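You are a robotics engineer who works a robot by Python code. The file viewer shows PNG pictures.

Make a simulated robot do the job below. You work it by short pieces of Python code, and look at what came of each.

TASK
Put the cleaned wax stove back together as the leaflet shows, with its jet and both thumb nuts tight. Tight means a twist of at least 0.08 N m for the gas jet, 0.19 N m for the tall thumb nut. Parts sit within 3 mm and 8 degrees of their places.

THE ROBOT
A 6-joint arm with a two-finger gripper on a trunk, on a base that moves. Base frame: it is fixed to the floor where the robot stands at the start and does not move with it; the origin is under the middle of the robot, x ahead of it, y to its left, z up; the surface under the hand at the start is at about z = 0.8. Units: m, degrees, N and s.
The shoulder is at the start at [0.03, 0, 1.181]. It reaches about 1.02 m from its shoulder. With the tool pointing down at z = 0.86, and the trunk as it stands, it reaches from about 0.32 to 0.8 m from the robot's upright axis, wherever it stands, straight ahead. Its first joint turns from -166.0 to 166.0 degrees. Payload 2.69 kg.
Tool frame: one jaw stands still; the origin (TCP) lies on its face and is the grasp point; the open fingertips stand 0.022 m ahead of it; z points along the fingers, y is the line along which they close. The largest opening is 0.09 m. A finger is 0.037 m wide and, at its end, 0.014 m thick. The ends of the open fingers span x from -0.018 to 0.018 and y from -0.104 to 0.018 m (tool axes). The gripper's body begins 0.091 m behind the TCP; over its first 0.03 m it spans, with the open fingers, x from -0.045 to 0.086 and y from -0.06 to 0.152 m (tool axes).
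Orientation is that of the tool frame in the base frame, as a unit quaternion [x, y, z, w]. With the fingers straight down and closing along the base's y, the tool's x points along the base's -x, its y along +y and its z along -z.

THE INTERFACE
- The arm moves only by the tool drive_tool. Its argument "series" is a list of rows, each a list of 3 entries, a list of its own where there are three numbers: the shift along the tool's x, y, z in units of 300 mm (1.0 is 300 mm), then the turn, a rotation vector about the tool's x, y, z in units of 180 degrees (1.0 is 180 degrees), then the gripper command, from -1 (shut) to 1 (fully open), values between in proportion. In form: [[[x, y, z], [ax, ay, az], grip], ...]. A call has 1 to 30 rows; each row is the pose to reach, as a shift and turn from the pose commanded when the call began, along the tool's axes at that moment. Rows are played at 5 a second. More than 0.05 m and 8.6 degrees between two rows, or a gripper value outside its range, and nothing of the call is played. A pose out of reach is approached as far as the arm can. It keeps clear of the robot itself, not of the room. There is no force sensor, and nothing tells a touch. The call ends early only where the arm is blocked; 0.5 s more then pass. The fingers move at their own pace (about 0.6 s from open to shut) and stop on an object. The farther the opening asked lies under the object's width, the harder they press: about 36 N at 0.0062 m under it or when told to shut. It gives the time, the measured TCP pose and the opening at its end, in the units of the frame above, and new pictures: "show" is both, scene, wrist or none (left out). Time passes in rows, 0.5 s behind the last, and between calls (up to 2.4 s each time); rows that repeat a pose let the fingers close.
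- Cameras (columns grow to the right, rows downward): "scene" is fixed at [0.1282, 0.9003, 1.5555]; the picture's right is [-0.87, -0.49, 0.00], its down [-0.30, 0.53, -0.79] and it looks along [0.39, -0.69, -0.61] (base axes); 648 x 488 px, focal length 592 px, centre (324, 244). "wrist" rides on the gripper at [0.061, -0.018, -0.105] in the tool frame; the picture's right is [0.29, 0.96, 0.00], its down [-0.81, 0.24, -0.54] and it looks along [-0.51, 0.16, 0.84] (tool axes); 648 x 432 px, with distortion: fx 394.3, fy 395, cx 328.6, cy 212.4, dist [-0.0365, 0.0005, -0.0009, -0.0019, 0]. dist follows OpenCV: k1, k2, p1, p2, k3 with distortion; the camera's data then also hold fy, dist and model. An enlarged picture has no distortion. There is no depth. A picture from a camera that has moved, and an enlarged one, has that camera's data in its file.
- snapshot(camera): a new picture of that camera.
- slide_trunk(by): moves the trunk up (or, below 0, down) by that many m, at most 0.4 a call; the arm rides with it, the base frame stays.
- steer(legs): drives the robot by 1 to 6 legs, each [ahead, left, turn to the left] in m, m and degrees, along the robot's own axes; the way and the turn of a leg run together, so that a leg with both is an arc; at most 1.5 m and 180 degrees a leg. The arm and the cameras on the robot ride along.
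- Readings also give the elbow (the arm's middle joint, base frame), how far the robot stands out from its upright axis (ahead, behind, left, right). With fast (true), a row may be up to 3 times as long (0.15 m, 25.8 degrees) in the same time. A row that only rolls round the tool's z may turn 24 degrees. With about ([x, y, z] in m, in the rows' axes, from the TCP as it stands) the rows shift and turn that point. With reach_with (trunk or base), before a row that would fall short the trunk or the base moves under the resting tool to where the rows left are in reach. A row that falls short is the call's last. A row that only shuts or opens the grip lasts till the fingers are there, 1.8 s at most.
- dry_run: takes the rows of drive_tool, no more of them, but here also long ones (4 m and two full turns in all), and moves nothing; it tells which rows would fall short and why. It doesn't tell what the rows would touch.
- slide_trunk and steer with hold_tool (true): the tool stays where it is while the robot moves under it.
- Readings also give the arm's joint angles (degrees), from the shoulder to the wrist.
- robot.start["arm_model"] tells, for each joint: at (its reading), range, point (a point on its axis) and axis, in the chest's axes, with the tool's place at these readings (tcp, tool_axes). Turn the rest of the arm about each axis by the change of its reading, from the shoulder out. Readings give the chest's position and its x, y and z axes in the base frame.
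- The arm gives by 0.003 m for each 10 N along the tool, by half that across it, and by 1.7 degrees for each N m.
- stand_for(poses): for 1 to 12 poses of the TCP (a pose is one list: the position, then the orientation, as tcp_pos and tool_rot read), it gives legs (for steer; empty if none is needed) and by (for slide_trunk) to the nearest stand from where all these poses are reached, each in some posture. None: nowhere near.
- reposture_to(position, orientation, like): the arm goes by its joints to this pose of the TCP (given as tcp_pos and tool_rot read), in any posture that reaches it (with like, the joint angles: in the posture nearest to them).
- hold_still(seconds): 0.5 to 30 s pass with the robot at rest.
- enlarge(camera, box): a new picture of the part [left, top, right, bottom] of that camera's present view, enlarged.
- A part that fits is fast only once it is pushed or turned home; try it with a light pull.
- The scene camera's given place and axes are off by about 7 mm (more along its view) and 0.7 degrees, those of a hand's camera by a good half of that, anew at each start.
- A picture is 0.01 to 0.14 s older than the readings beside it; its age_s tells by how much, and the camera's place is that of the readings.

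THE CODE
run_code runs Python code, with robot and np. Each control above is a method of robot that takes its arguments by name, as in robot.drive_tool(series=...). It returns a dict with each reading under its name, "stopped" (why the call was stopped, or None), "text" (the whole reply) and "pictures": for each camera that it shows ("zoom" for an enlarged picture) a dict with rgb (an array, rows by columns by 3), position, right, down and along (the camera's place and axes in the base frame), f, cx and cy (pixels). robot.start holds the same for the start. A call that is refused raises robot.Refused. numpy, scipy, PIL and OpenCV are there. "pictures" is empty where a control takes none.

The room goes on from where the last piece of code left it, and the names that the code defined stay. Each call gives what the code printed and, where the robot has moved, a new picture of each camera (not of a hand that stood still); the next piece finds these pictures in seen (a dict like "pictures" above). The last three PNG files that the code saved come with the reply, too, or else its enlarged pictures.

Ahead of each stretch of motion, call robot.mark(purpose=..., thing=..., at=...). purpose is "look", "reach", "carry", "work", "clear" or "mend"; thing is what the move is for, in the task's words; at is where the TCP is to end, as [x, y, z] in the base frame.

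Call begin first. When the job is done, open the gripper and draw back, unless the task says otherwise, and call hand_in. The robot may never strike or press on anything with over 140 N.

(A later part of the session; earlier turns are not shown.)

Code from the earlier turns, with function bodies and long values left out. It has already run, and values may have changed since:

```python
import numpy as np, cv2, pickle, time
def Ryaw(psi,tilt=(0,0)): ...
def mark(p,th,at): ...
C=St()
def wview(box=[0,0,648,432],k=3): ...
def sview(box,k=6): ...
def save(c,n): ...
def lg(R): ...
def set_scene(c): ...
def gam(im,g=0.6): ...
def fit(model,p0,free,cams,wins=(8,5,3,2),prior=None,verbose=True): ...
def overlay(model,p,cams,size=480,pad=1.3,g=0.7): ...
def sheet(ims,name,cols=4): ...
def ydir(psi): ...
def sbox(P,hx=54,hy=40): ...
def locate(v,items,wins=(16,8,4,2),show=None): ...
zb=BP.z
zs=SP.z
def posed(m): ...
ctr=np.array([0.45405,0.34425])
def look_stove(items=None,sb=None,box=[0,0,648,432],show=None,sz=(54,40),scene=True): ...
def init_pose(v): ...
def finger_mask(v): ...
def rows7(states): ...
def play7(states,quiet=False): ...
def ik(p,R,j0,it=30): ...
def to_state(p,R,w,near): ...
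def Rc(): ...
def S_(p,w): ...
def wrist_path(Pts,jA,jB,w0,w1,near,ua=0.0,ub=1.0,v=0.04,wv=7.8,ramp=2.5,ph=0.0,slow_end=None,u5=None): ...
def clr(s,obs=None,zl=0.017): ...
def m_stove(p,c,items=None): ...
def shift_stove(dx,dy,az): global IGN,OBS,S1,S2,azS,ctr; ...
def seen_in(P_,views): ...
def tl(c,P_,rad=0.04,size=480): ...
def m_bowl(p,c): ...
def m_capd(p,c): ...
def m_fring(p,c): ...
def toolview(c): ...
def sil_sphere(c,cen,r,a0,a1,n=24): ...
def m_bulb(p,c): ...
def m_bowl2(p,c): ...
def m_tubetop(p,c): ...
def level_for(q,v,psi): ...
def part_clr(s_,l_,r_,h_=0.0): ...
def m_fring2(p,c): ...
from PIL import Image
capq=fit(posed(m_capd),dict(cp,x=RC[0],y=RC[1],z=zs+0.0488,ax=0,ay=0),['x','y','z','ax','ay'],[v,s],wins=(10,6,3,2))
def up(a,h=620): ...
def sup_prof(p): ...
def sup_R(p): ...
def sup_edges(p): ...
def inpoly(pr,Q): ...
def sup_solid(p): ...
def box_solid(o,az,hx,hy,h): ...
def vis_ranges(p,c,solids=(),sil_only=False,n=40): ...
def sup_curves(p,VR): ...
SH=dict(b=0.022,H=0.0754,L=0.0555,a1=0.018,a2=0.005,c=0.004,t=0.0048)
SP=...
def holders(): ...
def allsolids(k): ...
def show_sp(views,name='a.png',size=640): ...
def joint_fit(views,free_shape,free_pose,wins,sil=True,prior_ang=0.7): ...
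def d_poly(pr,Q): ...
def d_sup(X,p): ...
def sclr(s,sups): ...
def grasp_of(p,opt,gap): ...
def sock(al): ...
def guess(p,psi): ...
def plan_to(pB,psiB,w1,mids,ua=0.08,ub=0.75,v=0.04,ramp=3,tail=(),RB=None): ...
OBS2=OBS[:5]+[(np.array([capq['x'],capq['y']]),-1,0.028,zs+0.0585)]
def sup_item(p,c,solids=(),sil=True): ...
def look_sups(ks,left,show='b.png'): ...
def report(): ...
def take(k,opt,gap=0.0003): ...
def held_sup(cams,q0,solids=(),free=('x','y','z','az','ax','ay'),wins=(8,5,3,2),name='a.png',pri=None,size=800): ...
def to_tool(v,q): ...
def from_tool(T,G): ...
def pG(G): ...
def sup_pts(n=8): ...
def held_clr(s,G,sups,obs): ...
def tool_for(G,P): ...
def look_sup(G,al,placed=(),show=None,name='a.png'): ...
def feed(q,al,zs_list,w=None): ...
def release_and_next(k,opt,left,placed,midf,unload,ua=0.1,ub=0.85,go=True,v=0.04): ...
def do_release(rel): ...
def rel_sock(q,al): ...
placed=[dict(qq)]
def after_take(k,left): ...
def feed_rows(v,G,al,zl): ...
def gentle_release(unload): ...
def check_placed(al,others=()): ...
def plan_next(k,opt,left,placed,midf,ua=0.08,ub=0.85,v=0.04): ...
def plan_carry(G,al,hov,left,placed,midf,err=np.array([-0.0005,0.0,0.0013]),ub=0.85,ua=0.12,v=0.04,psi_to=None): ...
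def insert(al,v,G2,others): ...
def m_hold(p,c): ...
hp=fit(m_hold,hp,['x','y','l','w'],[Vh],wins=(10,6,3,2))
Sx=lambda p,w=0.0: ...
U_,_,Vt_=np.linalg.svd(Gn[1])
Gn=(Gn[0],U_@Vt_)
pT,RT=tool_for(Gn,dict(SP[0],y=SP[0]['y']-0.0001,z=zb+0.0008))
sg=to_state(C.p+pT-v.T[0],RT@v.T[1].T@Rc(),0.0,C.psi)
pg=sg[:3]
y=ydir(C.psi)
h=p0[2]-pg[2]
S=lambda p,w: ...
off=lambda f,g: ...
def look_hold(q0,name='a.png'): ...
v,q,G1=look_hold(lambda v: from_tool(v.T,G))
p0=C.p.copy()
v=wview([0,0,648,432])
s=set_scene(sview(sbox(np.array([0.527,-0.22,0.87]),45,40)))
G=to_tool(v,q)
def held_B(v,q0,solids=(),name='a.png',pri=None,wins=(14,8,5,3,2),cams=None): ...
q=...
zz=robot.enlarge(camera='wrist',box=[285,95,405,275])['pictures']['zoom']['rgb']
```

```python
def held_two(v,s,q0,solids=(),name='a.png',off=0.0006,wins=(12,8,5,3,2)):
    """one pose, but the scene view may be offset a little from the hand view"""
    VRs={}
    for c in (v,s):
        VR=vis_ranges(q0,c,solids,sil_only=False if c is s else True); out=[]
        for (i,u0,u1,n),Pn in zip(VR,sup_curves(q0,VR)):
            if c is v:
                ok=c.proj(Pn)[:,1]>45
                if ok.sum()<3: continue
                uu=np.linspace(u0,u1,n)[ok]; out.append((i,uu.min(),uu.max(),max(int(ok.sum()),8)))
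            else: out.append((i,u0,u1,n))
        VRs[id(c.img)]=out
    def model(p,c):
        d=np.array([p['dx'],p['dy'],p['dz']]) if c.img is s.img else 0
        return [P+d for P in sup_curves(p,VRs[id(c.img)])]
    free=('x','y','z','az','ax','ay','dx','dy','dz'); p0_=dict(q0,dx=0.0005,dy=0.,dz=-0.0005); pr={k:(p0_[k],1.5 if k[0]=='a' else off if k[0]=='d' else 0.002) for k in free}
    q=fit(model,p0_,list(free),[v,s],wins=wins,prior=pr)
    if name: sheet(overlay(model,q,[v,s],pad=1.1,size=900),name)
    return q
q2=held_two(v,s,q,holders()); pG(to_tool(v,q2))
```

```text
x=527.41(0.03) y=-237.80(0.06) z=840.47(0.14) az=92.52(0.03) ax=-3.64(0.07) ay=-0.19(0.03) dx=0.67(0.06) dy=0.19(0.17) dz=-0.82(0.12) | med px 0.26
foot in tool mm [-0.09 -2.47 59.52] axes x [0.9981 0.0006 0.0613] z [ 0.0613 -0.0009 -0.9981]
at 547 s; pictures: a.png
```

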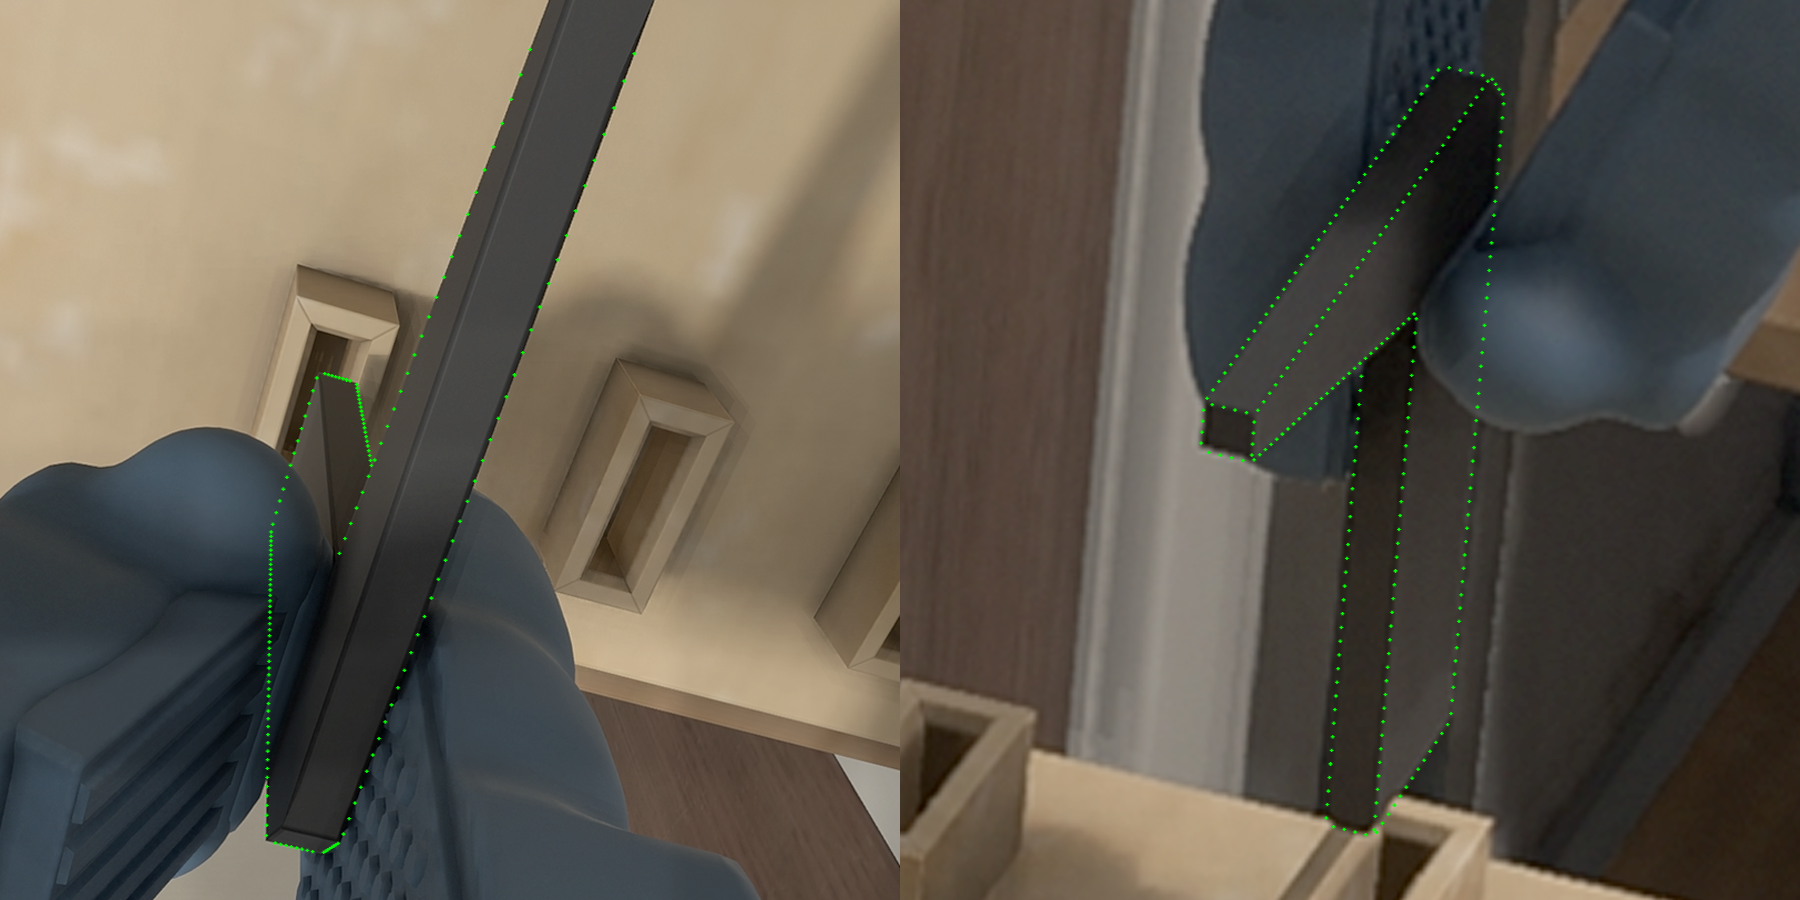

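```python
G=to_tool(v,q2)
def plan_carry2(G,al,hov,placed,midf,err,ub=0.8,ua=0.1,v=0.04):
    pB,RB=tool_for(G,sock(al)); pB=pB+[0,0,0.0157+hov]-err
    psiB=np.degrees(np.arctan2(-RB[1,0],-RB[0,0])); psiB=C.psi+(psiB-C.psi+180)%360-180; pS=C.p.copy()
    jA,e=ik(pS,Rc(),np.array(C.m['j'],float)); jB,e=ik(pB,RB,guess(pB,psiB)); assert e<1e-3
    st,JJ=wrist_path(np.array([pS]+midf(pS,pB)+[pB]),jA,jB,C.w,C.w,C.psi,ua=ua,ub=ub,v=v,ramp=3.5,ph=0.0)
    for s_ in st: print(s_.round(4),'held',[float(x) for x in held_clr(s_,G,placed,OBS2)],'fingers',[float(x) for x in sclr(s_,placed)],np.round(clr(s_,OBS2),0))
    print(jA.round(0),jB.round(0),len(st),robot.dry_run(series=rows7(st[:30]))['text'][:200]); return st
st=plan_carry2(G,48,0.006,placed,lambda a,b:[a+[0,0,0.09],a+[0.0,0.16,0.12],b+[0.01,-0.20,0.125],b+[0.0,0.0,0.12],b+[0,0,0.06]],np.array([-0.0007,-0.0006,0.002]),v=0.037)
print(rows7(st[:2]))
```

```text
[  0.5324  -0.2364   0.9049 -87.3613   0.      -0.1817  -0.7032] held [445.4, 448.1, 844.6] fingers [488.3, 486.3] [492. 487.]
[  0.5324  -0.2317   0.9211 -86.9232   0.      -0.5562  -1.5233] held [440.9, 444.2, 860.7] fingers [483.5, 481.6] [487. 483.]
[  0.5324  -0.2153   0.9424 -85.3791   0.      -0.9018  -2.4259] held [425.9, 429.8, 881.9] fingers [467.1, 465.7] [472. 468.]
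[  0.5321  -0.1864   0.9619 -79.6062   0.      -0.8352  -2.5521] held [400.0, 404.2, 901.3] fingers [437.7, 438.2] [444. 442.]
[  0.5318  -0.1543   0.9758 -72.9361   0.      -0.6258  -2.3053] held [372.3, 376.3, 915.2] fingers [405.5, 408.3] [413. 413.]
[  0.5314  -0.121    0.9865 -65.9155   0.      -0.411   -1.9241] held [344.9, 348.3, 926.0] fingers [372.7, 377.8] [381. 383.]
[  0.5309  -0.087    0.9952 -58.6644   0.      -0.2375  -1.4999] held [318.4, 321.1, 934.7] fingers [339.8, 347.3] [349. 353.]
[  0.5304  -0.053    1.0023 -51.2986   0.      -0.1223  -1.085 ] held [293.3, 295.2, 941.9] fingers [307.7, 317.3] [317. 324.]
[  0.5298  -0.0194   1.0081 -43.9289   0.      -0.0655  -0.7111] held [269.9, 270.9, 947.8] fingers [276.7, 288.3] [287. 295.]
[  0.5292   0.0141   1.013  -36.5567   0.      -0.0581  -0.3922] held [248.2, 248.3, 952.7] fingers [246.9, 260.2] [258. 268.]
[  0.5285   0.0474   1.017  -29.1822   0.      -0.0888  -0.1357] held [222.1, 227.1, 956.8] fingers [218.4, 233.1] [230. 241.]
[  0.5278   0.0808   1.0203 -21.8058   0.      -0.145    0.0557] held [191.6, 201.3, 960.1] fingers [191.1, 206.9] [203. 216.]
[  0.527    0.1142   1.0229 -14.4281   0.      -0.2144   0.1826] held [161.5, 173.0, 962.7] fingers [165.0, 181.3] [179. 192.]
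[ 0.5262  0.1477  1.0247 -7.0495  0.     -0.2858  0.2482] held [131.9, 145.9, 964.6] fingers [140.2, 156.4] [156. 169.]
[ 0.5253  0.1815  1.0257  0.3296  0.     -0.3498  0.259 ] held [102.5, 120.6, 965.6] fingers [116.6, 131.4] [136. 149.]
[ 0.5244  0.2155  1.0258  7.7088  0.     -0.4002  0.2249] held [73.7, 98.6, 965.6] fingers [95.9, 108.7] [120. 131.]
[ 0.5234  0.2498  1.0247 15.088   0.     -0.4352  0.1597] held [49.8, 82.1, 964.6] fingers [83.0, 91.2] [110. 118.]
[ 0.5223  0.2842  1.0221 22.4671  0.     -0.4607  0.0839] held [40.7, 73.9, 962.0] fingers [78.5, 83.6] [104. 110.]
[ 0.5212  0.3185  1.0175 29.8463  0.     -0.4958  0.0296] held [38.0, 65.2, 957.4] fingers [74.3, 79.1] [ 95. 104.]
[ 0.52    0.3526  1.0096 37.1984  0.     -0.5868  0.0545] held [46.7, 54.3, 949.5] fingers [73.0, 76.0] [86. 92.]
[ 0.5188  0.3847  0.9961 44.2378  0.     -0.8423  0.2796] held [63.3, 46.0, 936.1] fingers [77.2, 77.0] [76. 81.]
[ 0.5177  0.4097  0.9722 47.3066  0.     -1.2035  0.6524] held [72.1, 40.2, 912.2] fingers [82.0, 79.8] [61. 66.]
[ 0.5174  0.4174  0.9475 47.8608  0.     -1.8915  1.4384] held [59.8, 40.9, 887.8] fingers [79.0, 78.3] [43. 48.]
[ 0.5174  0.4183  0.9315 47.9264  0.     -2.4362  2.071 ] held [52.5, 38.7, 872.1] fingers [78.2, 77.0] [34. 39.]
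[ 0.5174  0.4183  0.9255 47.9296  0.     -2.6432  2.3126] held [50.7, 33.3, 866.1] fingers [78.2, 76.8] [32. 36.]
[ 25.  47.   0. 101.   0.  32.  62.] [-41.  55.   0.  77.  -0.  51.  -7.] 25 every row is in reach
[[[0.001396198466272824, 0.0001930155166469911, -0.0232789487604553], [-0.0020762711224164726, -0.0010971970570864374, -0.00023774464833080218], -1.0], [[0.01700755882874628, 0.001172895940567631, -0.07749679904268358], [-0.006519341947610507, -0.0034085051730211318, -0.0026772205186187123], -1.0]]
at 547 s; pictures: scene, wrist
```

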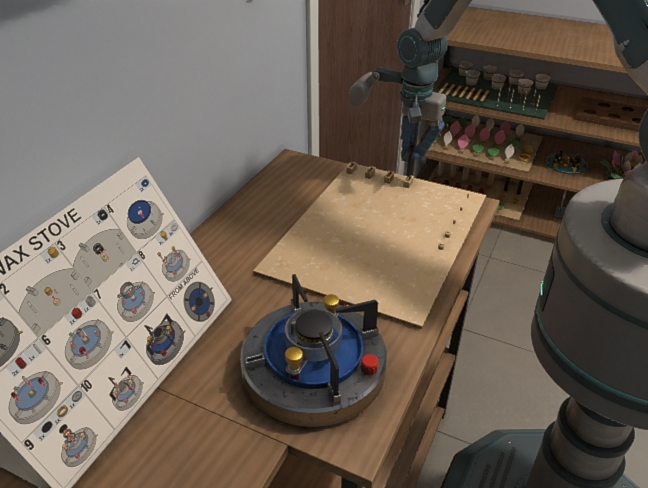

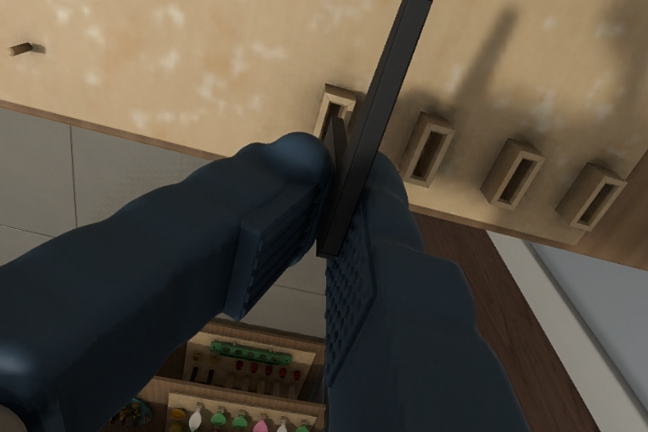

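```python
mark('carry','pot support',st[-1][:3]-[0,0,0.0217])
play7(st)
def look_B(G,al,show=None,name='a.png'):
    P=sock(al); v,_=look_stove(show=show,scene=False)
    q0=from_tool(v.T,G); sol=[box_solid(np.array([P['x'],P['y'],zs]),P['az'],0.0139,0.0054,0.016)]
    q=held_B(v,q0,sol,name=name,wins=(10,6,3,2),pri={'z':(q0['z'],0.0004)}); G2=to_tool(v,q); pG(G2)
    d=sup_R(P).T@np.array([q['x']-P['x'],q['y']-P['y'],q['z']-zs]); r=np.degrees(lg(sup_R(P).T@sup_R(q)))
    print('foot in socket frame mm (along, across, up)',(d*1000).round(2),'rot deg',r.round(2))
    return v,q,G2
v,q,G2=look_B(G,48,show='b.png')
```

```text
t 553.4 cmd [0.5174 0.4183 0.9255] yaw 47.9 | meas-cmd mm [0.75 0.79 0.55] deg [ 0.03 -0.09 -0.03] | w 4.4 (cmd 0.0) j7 -6.7 
cam in read tool [ 0.0623 -0.0171 -0.1059]  in cmd tool [ 0.0614 -0.017  -0.1065]
dx=-1.07(0.02) dy=-0.87(0.03) dz=1.20(0.05) | med px 0.43
true tcp [0.5162 0.418  0.928 ] true-cmd mm [-1.13 -0.32  2.45]
x=515.73(0.03) y=413.83(0.05) z=868.55(0.12) az=-132.15(0.03) ax=0.18(0.06) ay=-0.02(0.04) | med px 0.09
foot in tool mm [-0.02 -2.43 59.55] axes x [0.9982 0.0016 0.0604] z [ 0.0604 -0.0017 -0.9982]
foot in socket frame mm (along, across, up) [-0.05 -0.61 22.12] rot deg [-0.1   0.14 -0.04]
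at 553 s; pictures: scene, wrist, b.png, a.png
```

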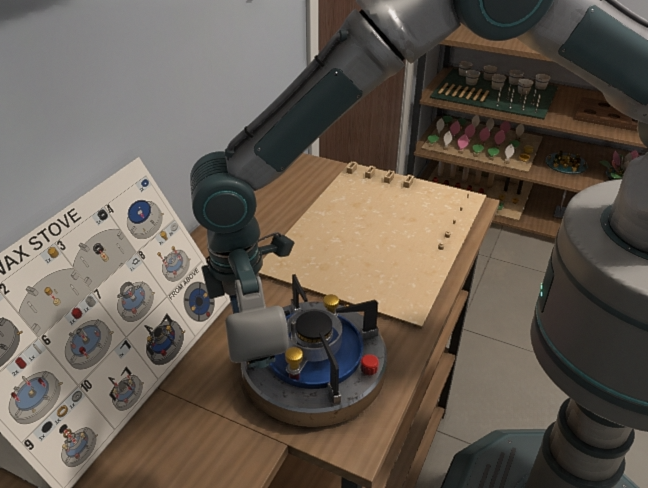

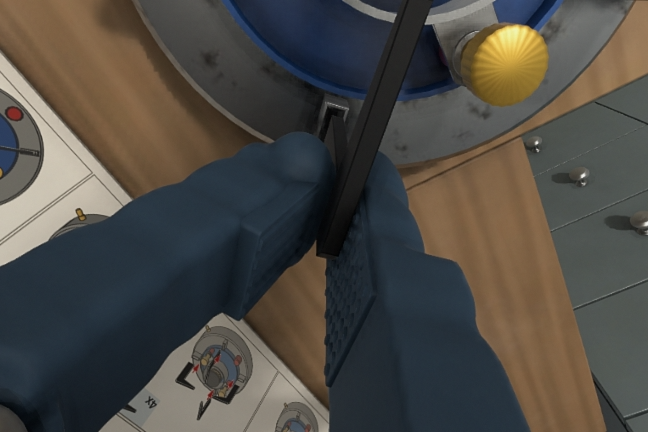

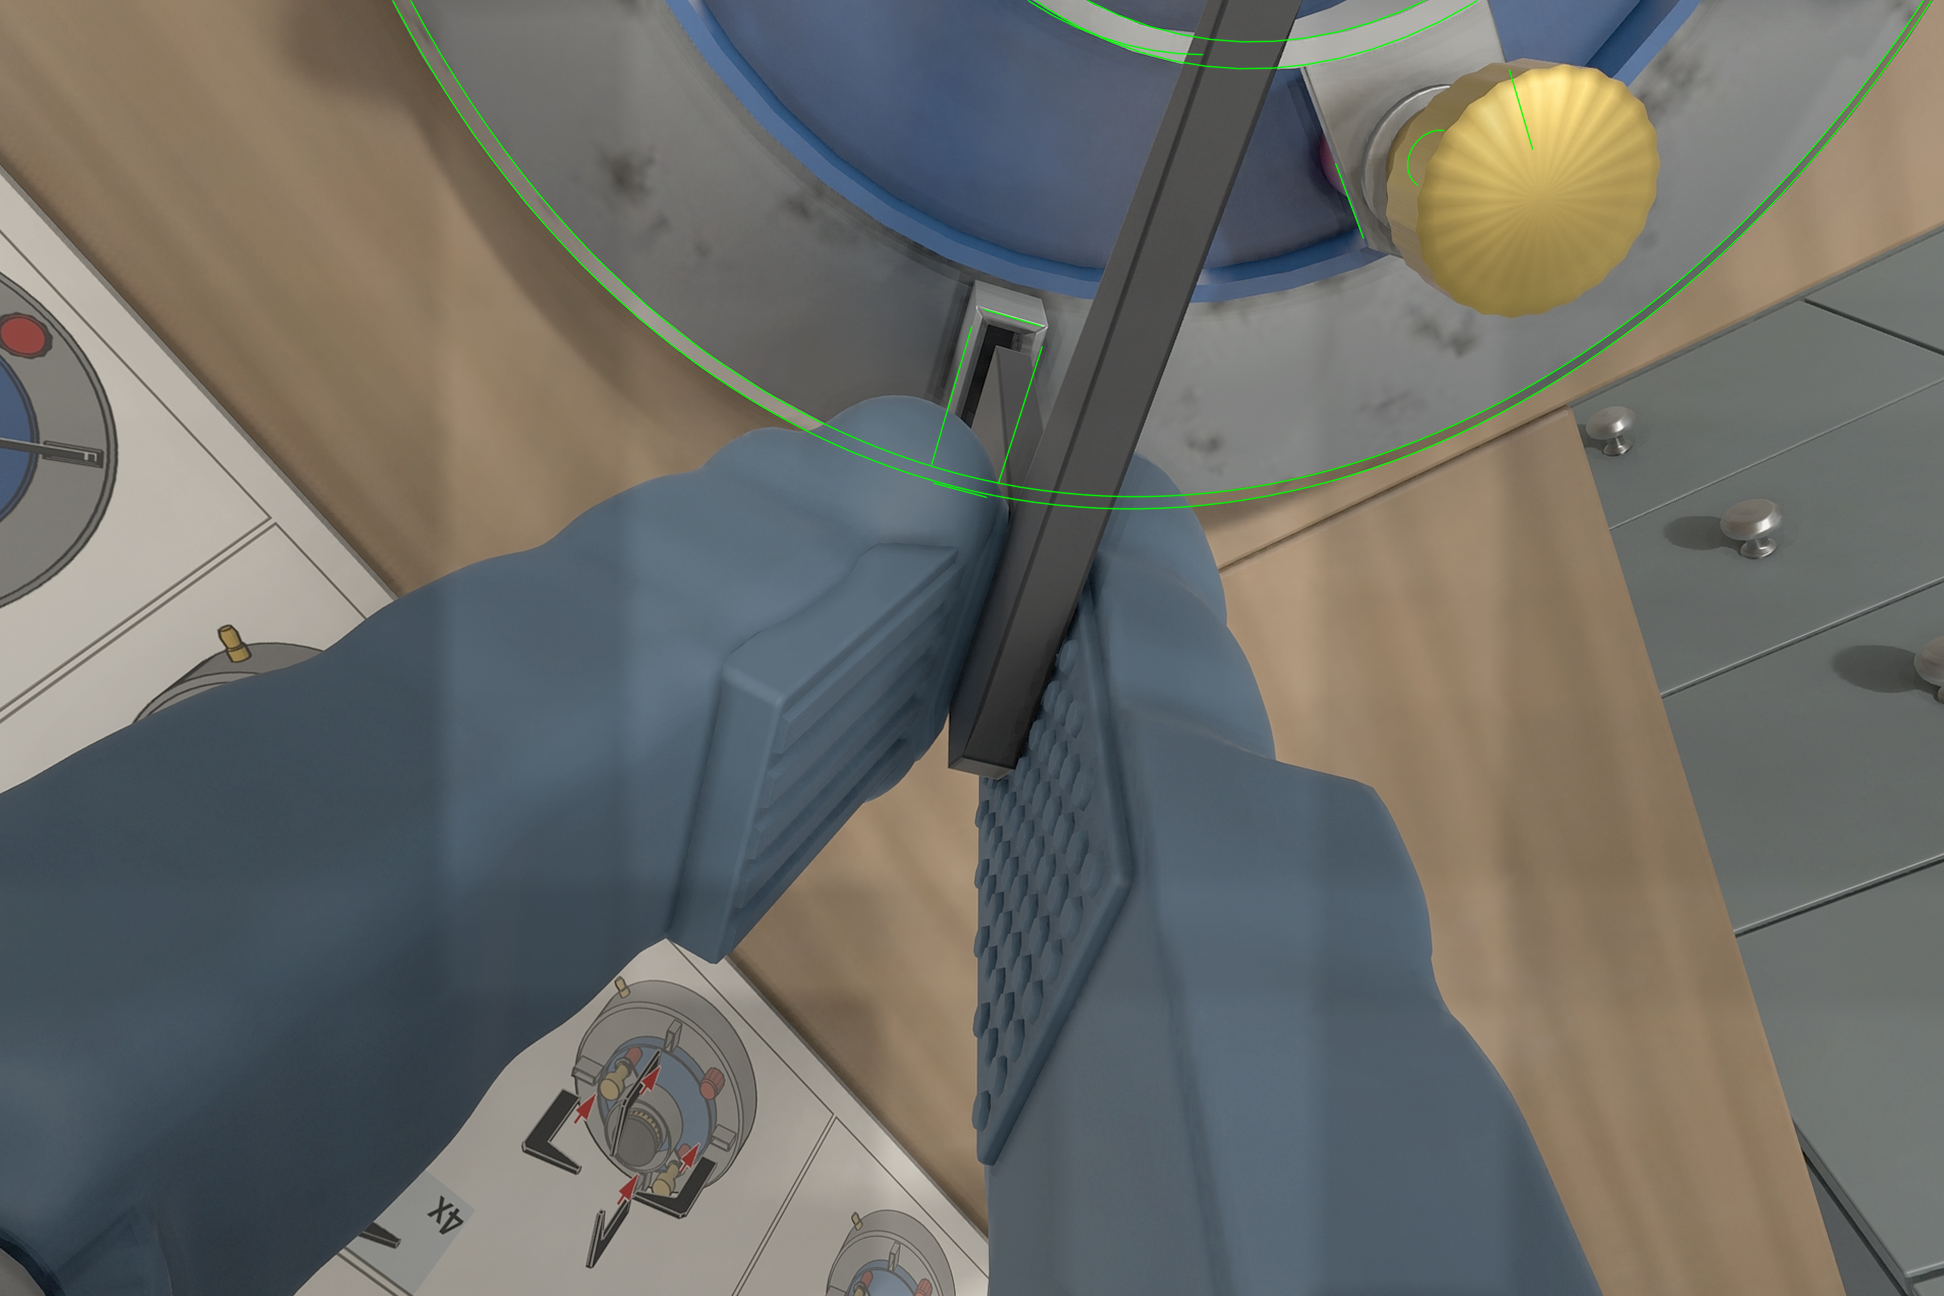

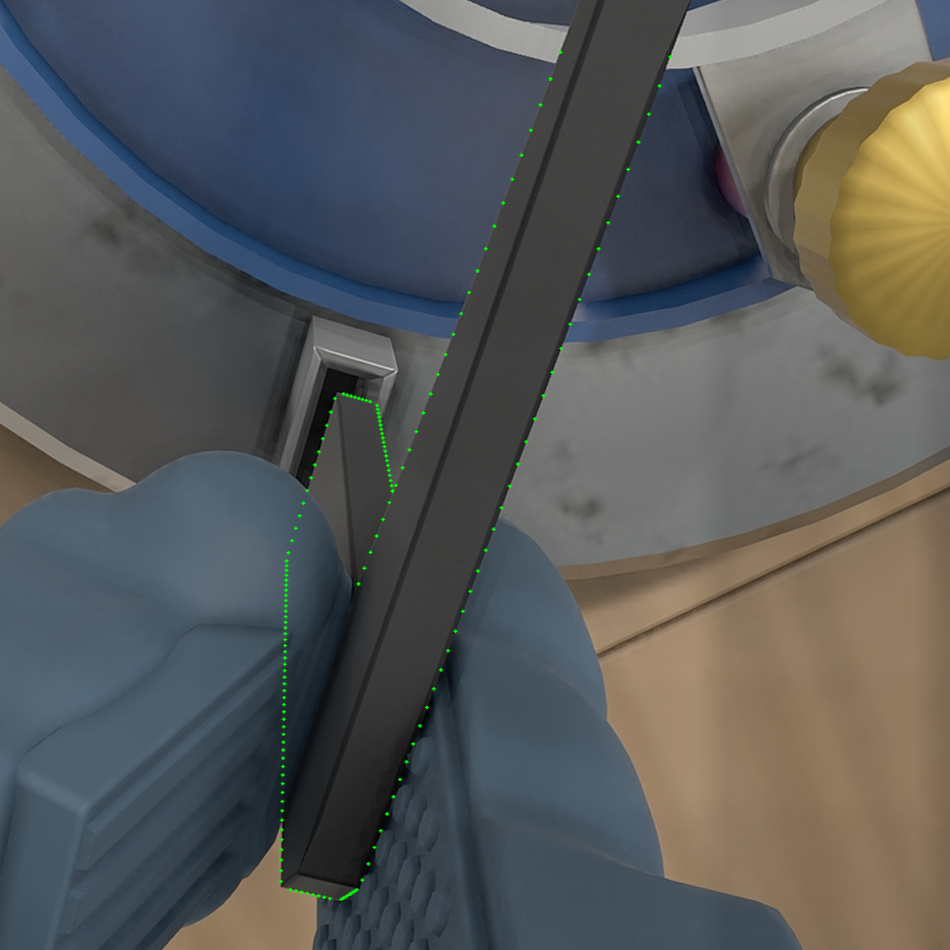

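```python
play7(feed_rows(v,G2,48,[0.019,0.015,0.0105]))
v,q,G2=look_B(G2,48,name='b.png')
if q['z']-zs<0.0125:
    rows=feed_rows(v,G2,48,[0.0065,0.002,-0.0005,-0.002])
    mark('work','pot support',rows[-1][:3]); play7(rows)
    v,q,G2=look_B(G2,48)
```

```text
t 554.2 cmd [0.5178 0.418  0.9139] yaw 48.0 | meas-cmd mm [-0.99  0.56  1.58] deg [ 0.25 -0.22 -0.07] | w 4.4 (cmd 0.0) j7 -6.6 
cam in read tool [ 0.0618 -0.0183 -0.1054]  in cmd tool [ 0.0628 -0.0171 -0.1066]
dx=-0.68(0.02) dy=-1.02(0.02) dz=0.73(0.05) | med px 0.55
true tcp [0.5163 0.4171 0.9163] true-cmd mm [-1.53 -0.9   2.42]
x=515.63(0.08) y=412.66(0.20) z=856.90(0.13) az=-132.21(0.06) ax=-0.11(0.20) ay=0.07(0.10) | med px 0.17
foot in tool mm [ 0.19 -2.45 59.56] axes x [0.9983 0.0013 0.0575] z [ 0.0575 -0.0013 -0.9983]
foot in socket frame mm (along, across, up) [ 0.88  0.1  10.47] rot deg [ 0.02 -0.13 -0.1 ]
t 555.2 cmd [0.5182 0.4187 0.9015] yaw 48.1 | meas-cmd mm [-1.02 -0.55  4.74] deg [ 0.05  0.07 -0.17] | w 4.4 (cmd 0.0) j7 -6.5 
cam in read tool [ 0.0613 -0.0165 -0.1051]  in cmd tool [ 0.0627 -0.0161 -0.1097]
dx=-0.37(0.02) dy=-0.84(0.02) dz=1.04(0.04) | med px 0.44
true tcp [0.5165 0.4177 0.9074] true-cmd mm [-1.71 -0.96  5.89]
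x=515.86(0.10) y=413.06(0.21) z=847.94(0.13) az=-132.13(0.06) ax=-0.23(0.21) ay=0.10(0.11) | med px 0.22
foot in tool mm [ 0.34 -2.47 59.55] axes x [0.9985 0.0007 0.0552] z [ 0.0552 -0.001  -0.9985]
foot in socket frame mm (along, across, up) [ 0.43 -0.    1.5 ] rot deg [ 0.08 -0.24 -0.02]
at 555 s; pictures: scene, wrist, b.png, a.png
```

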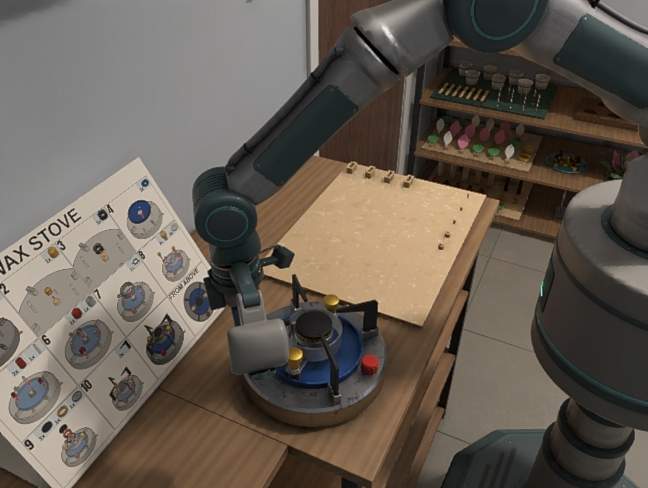

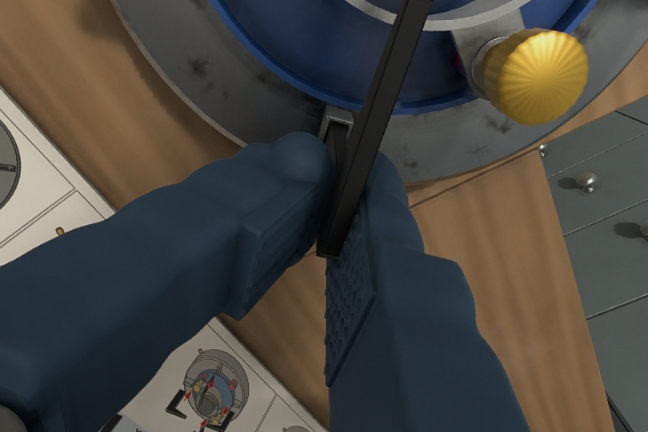

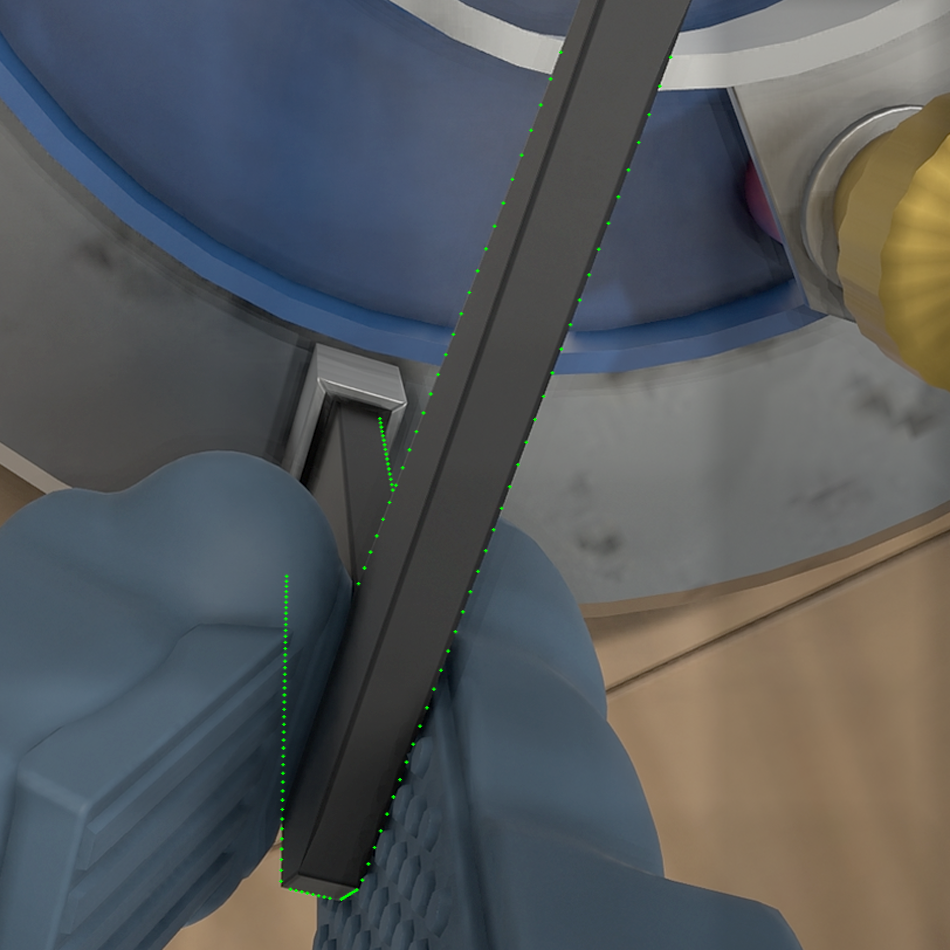

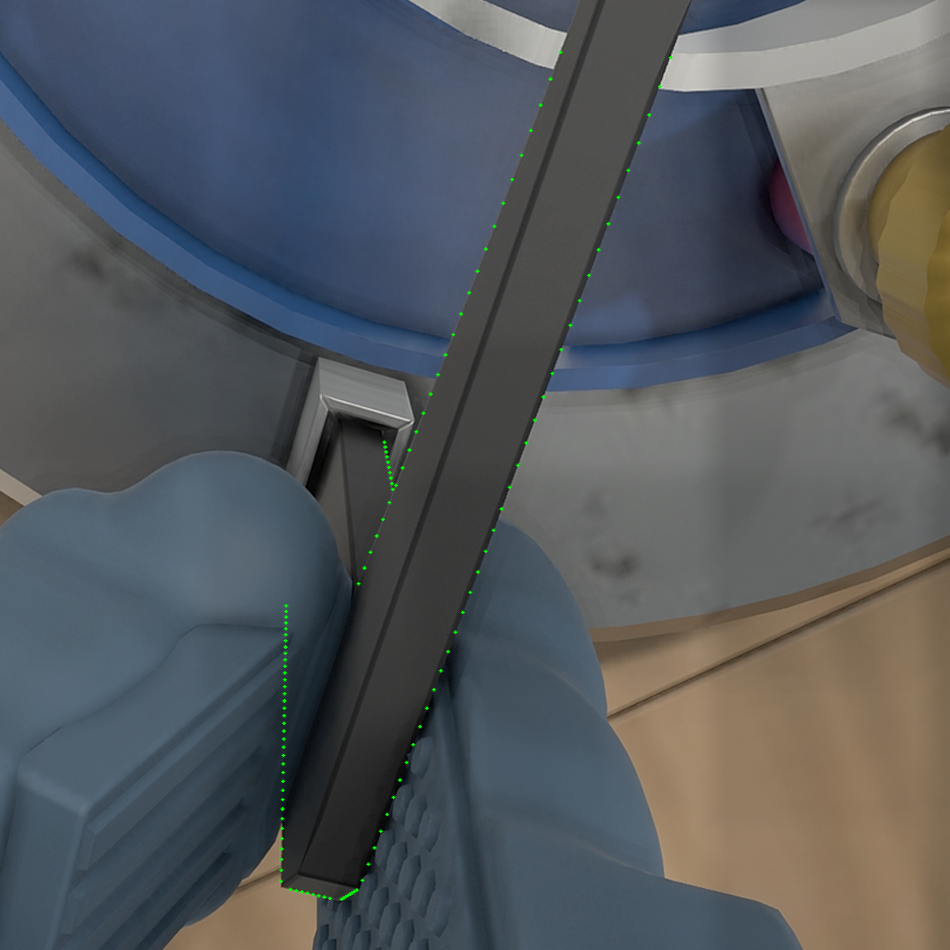

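```python
p0=C.p.copy(); y=ydir(C.psi); p1=p0+[0,0,0.0028]
mark('clear','pot support',p1+y*0.004+[0,0,0.052])
play7([S_(p1,C.w),S_(p1,0.0066),S_(p1+y*0.0006,0.0066),S_(p1+y*0.0014,0.016),S_(p1+y*0.003+[0,0,0.002],0.016),S_(p1+y*0.004+[0,0,0.011],0.016),S_(p1+y*0.004+[0,0,0.030],0.016),S_(p1+y*0.004+[0,0,0.052],0.016)])
P=sock(48); v,_=look_stove(scene=False)
sol=[box_solid(np.array([P['x'],P['y'],zs]),P['az'],0.0139,0.0054,0.016)]
qq=held_B(v,P,sol,wins=(30,16,8,5,3,2),pri={'x':(P['x'],0.0004),'y':(P['y'],0.0004),'z':(zs+0.0005,0.0006),'ax':(0,3),'ay':(0,3)}); rel_sock(qq,48)
```

```text
t 557.3 cmd [0.5152 0.4213 0.9563] yaw 48.1 | meas-cmd mm [-0.95 -1.22  1.54] deg [-0.1   0.13 -0.12] | w 15.8 (cmd 16.0) j7 -6.2 
cam in read tool [ 0.061  -0.0158 -0.1057]  in cmd tool [ 0.0623 -0.0159 -0.1073]
dx=-0.68(0.02) dy=-1.07(0.03) dz=0.45(0.07) | med px 0.42
true tcp [0.5134 0.42   0.9585] true-cmd mm [-1.83 -1.33  2.21]
x=516.32(0.08) y=413.22(0.11) z=847.01(0.20) az=-132.19(0.04) ax=-0.02(0.12) ay=-0.17(0.08) | med px 0.10
foot [-0.    0.24  0.57] middle [0.08 0.1  0.55] tip [ 0.13 -0.03  0.47] rot [ 0.14  0.1  -0.08]
at 557 s; pictures: scene, wrist, a.png
```

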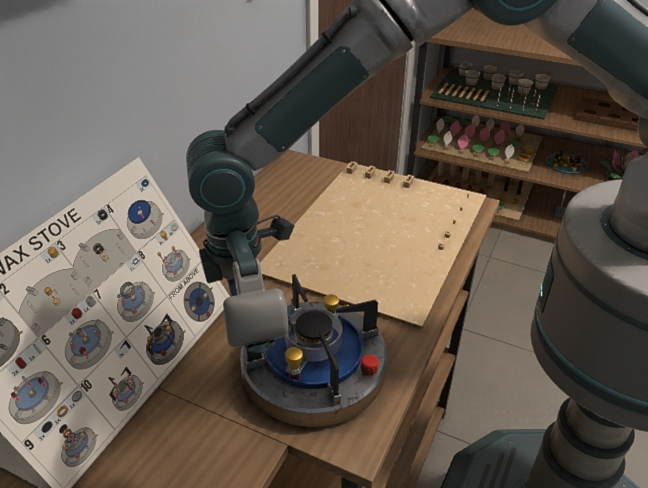

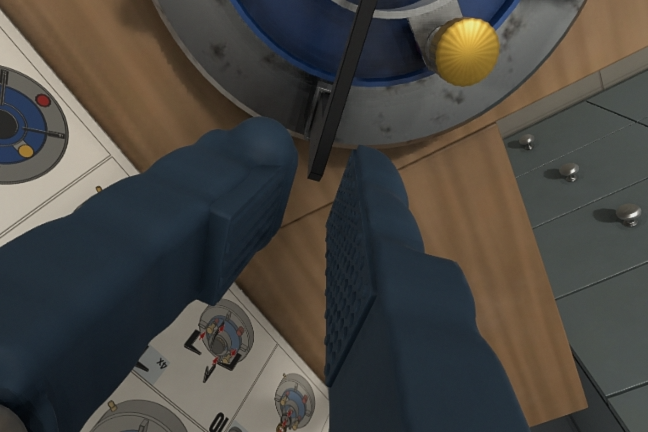

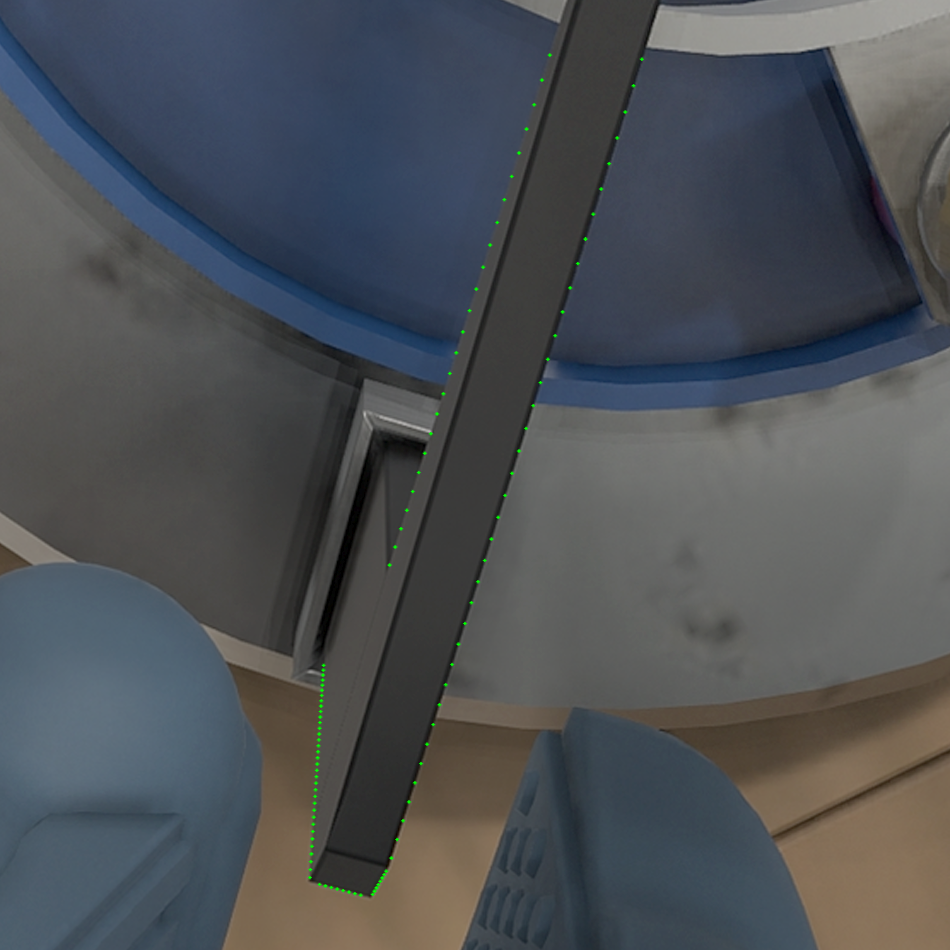

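```python
placed.append(dict(qq))
pE=np.array([0.46,0.13,1.08]); p0=C.p.copy()
jA,e=ik(p0,Rc(),np.array(C.m['j'],float)); jB,e=ik(pE,Ryaw(70),guess(pE,70))
st,JJ=wrist_path(np.array([p0,p0+[0,0,0.07],p0+[-0.015,-0.09,0.12],pE]),jA,jB,C.w,0.09,C.psi,ua=0.15,ub=0.9,v=0.04,ramp=2.5)
print([min(sclr(s_,placed)) for s_ in st], robot.dry_run(series=rows7(st))['text'][:80])
mark('clear','wax stove',pE)
play7(st)
s=set_scene(sview([225,262,400,428],4))
save(gam(s.img),'b.png')
res=[]
for al in (318,228,138,48):
    P=sock(al); sol=[box_solid(np.array([P['x'],P['y'],zs]),P['az'],0.0139,0.0054,0.016)]+[sup_solid(sock(a)) for a in (318,228,138,48) if a!=al]
    qq=held_sup([s],P,sol,wins=(10,6,3,2),pri={'x':(P['x'],0.0003),'y':(P['y'],0.0003),'z':(zs,0.002),'ax':(0,3),'ay':(0,3)},name=None); rel_sock(qq,al); res.append((qq,sol))
cu=[P_ for qq,sol in res for P_ in sup_curves(qq,vis_ranges(qq,s,sol,sil_only=True))]
sheet(overlay(lambda p,c:cu,{},[s],size=1100,pad=1.15),'a.png')
```

```text
[np.float64(21.8), np.float64(44.6), np.float64(71.8), np.float64(91.7), np.float64(106.0), np.float64(116.8), np.float64(125.7), np.float64(137.9), np.float64(154.0), np.float64(174.4), np.float64(188.0), np.float64(192.6)] every row is in reach
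t 560.8 cmd [0.46 0.13 1.08] yaw 70.0 | meas-cmd mm [-1.9  1.   1.8] deg [-0.25 -0.04  0.05] | w 89.4 (cmd 90.0) j7 -52.6 
x=522.85(0.08) y=280.66(0.09) z=846.24(0.27) az=137.91(0.09) ax=0.36(0.16) ay=0.17(0.11) | med px 0.24
foot [ 0.    0.01 -0.2 ] middle [-0.32  0.15 -0.12] tip [-0.48  0.23  0.17] rot [-0.15 -0.37  0.02]
x=390.06(0.07) y=273.91(0.10) z=846.67(0.37) az=47.54(0.16) ax=-0.02(0.28) ay=0.16(0.16) | med px 0.22
foot [-0.09  0.03  0.23] middle [ 0.02 -0.14  0.21] tip [ 0.07 -0.47  0.11] rot [ 0.11  0.12 -0.35]
x=383.51(0.08) y=406.69(0.09) z=846.99(0.26) az=-42.02(0.08) ax=0.07(0.24) ay=0.40(0.18) | med px 0.01
foot [0.04 0.07 0.55] middle [0.34 0.28 0.48] tip [0.49 0.44 0.21] rot [-0.22  0.34  0.08]
x=516.16(0.09) y=413.36(0.09) z=846.97(0.47) az=-132.06(0.15) ax=0.00(0.31) ay=-0.19(0.24) | med px 0.26
foot [0.   0.02 0.54] middle [ 0.12 -0.09  0.51] tip [ 0.18 -0.12  0.4 ] rot [0.14 0.13 0.04]
at 561 s; pictures: scene, wrist, b.png, a.png
```

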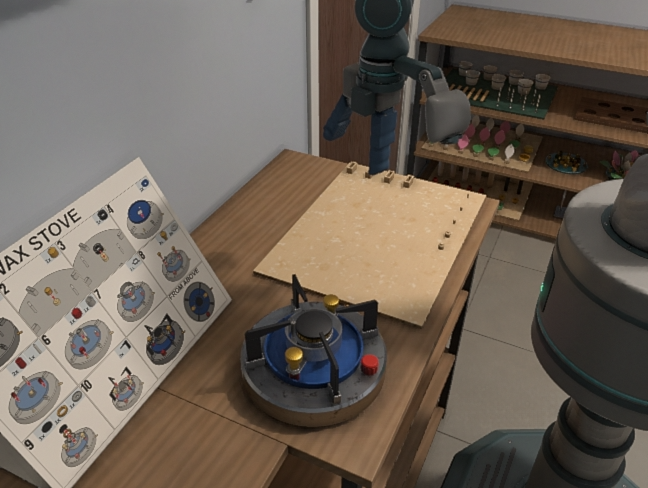

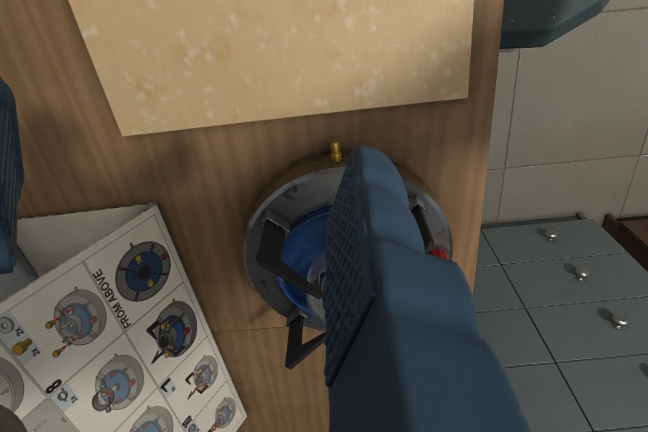

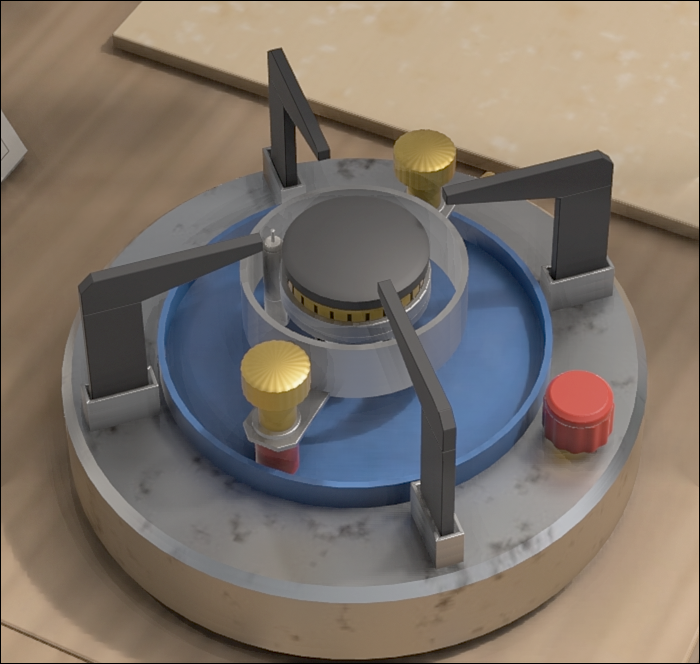

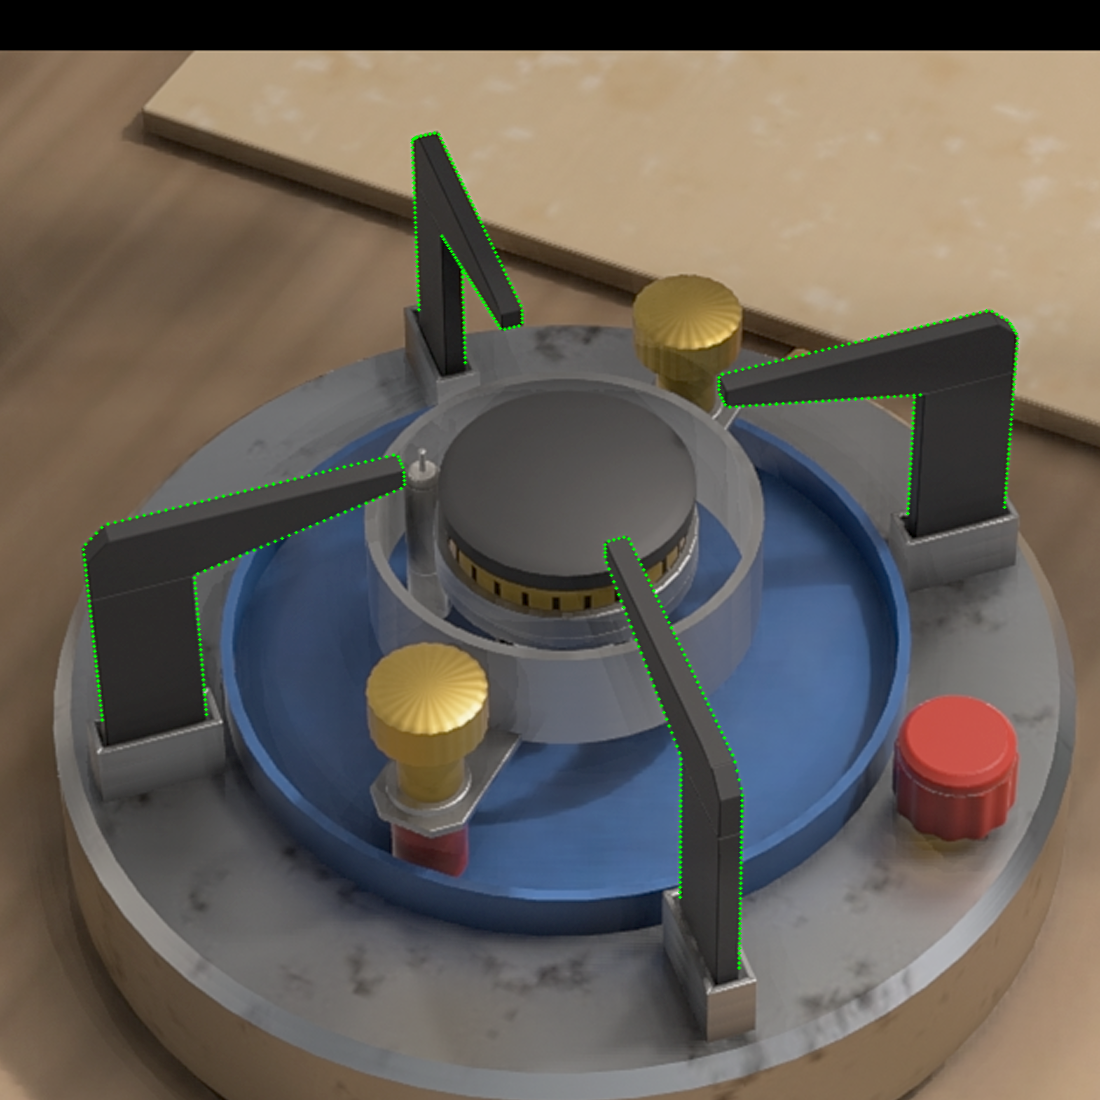

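```python
s=set_scene(sview(sbox(np.r_[ctr,zs+0.04],54,40)))
cq=fit(posed(m_capd),dict(capq),['x','y','z','ax','ay'],[s],wins=(5,3,2),prior={'x':(capq['x'],0.0005),'y':(capq['y'],0.0005)})
print('cap height over seat',(cq['z']-zs-0.0488)*1000)
A=robot.enlarge(camera='scene',box=[0,230,235,488])['pictures']['zoom']['rgb']
B=robot.enlarge(camera='scene',box=[245,145,505,335])['pictures']['zoom']['rgb']
A2=robot.enlarge(camera='scene',box=[125,268,230,372])['pictures']['zoom']['rgb']
B2=robot.enlarge(camera='scene',box=[228,265,400,430])['pictures']['zoom']['rgb']
g_=lambda a: np.array(Image.fromarray(np.clip(255*(a/255.)**0.7,0,255).astype(np.uint8)).resize((960,723),Image.LANCZOS))
Image.fromarray(np.vstack([np.hstack([g_(A),g_(B)]),np.hstack([g_(A2),g_(B2)])])).save('a.png')
```

```text
x=452.58(0.09) y=343.32(0.14) z=895.10(0.17) ax=0.01(0.11) ay=-0.00(0.14) | med px 0.20
cap height over seat -0.13644415460849907
at 561 s; pictures: a.png
```

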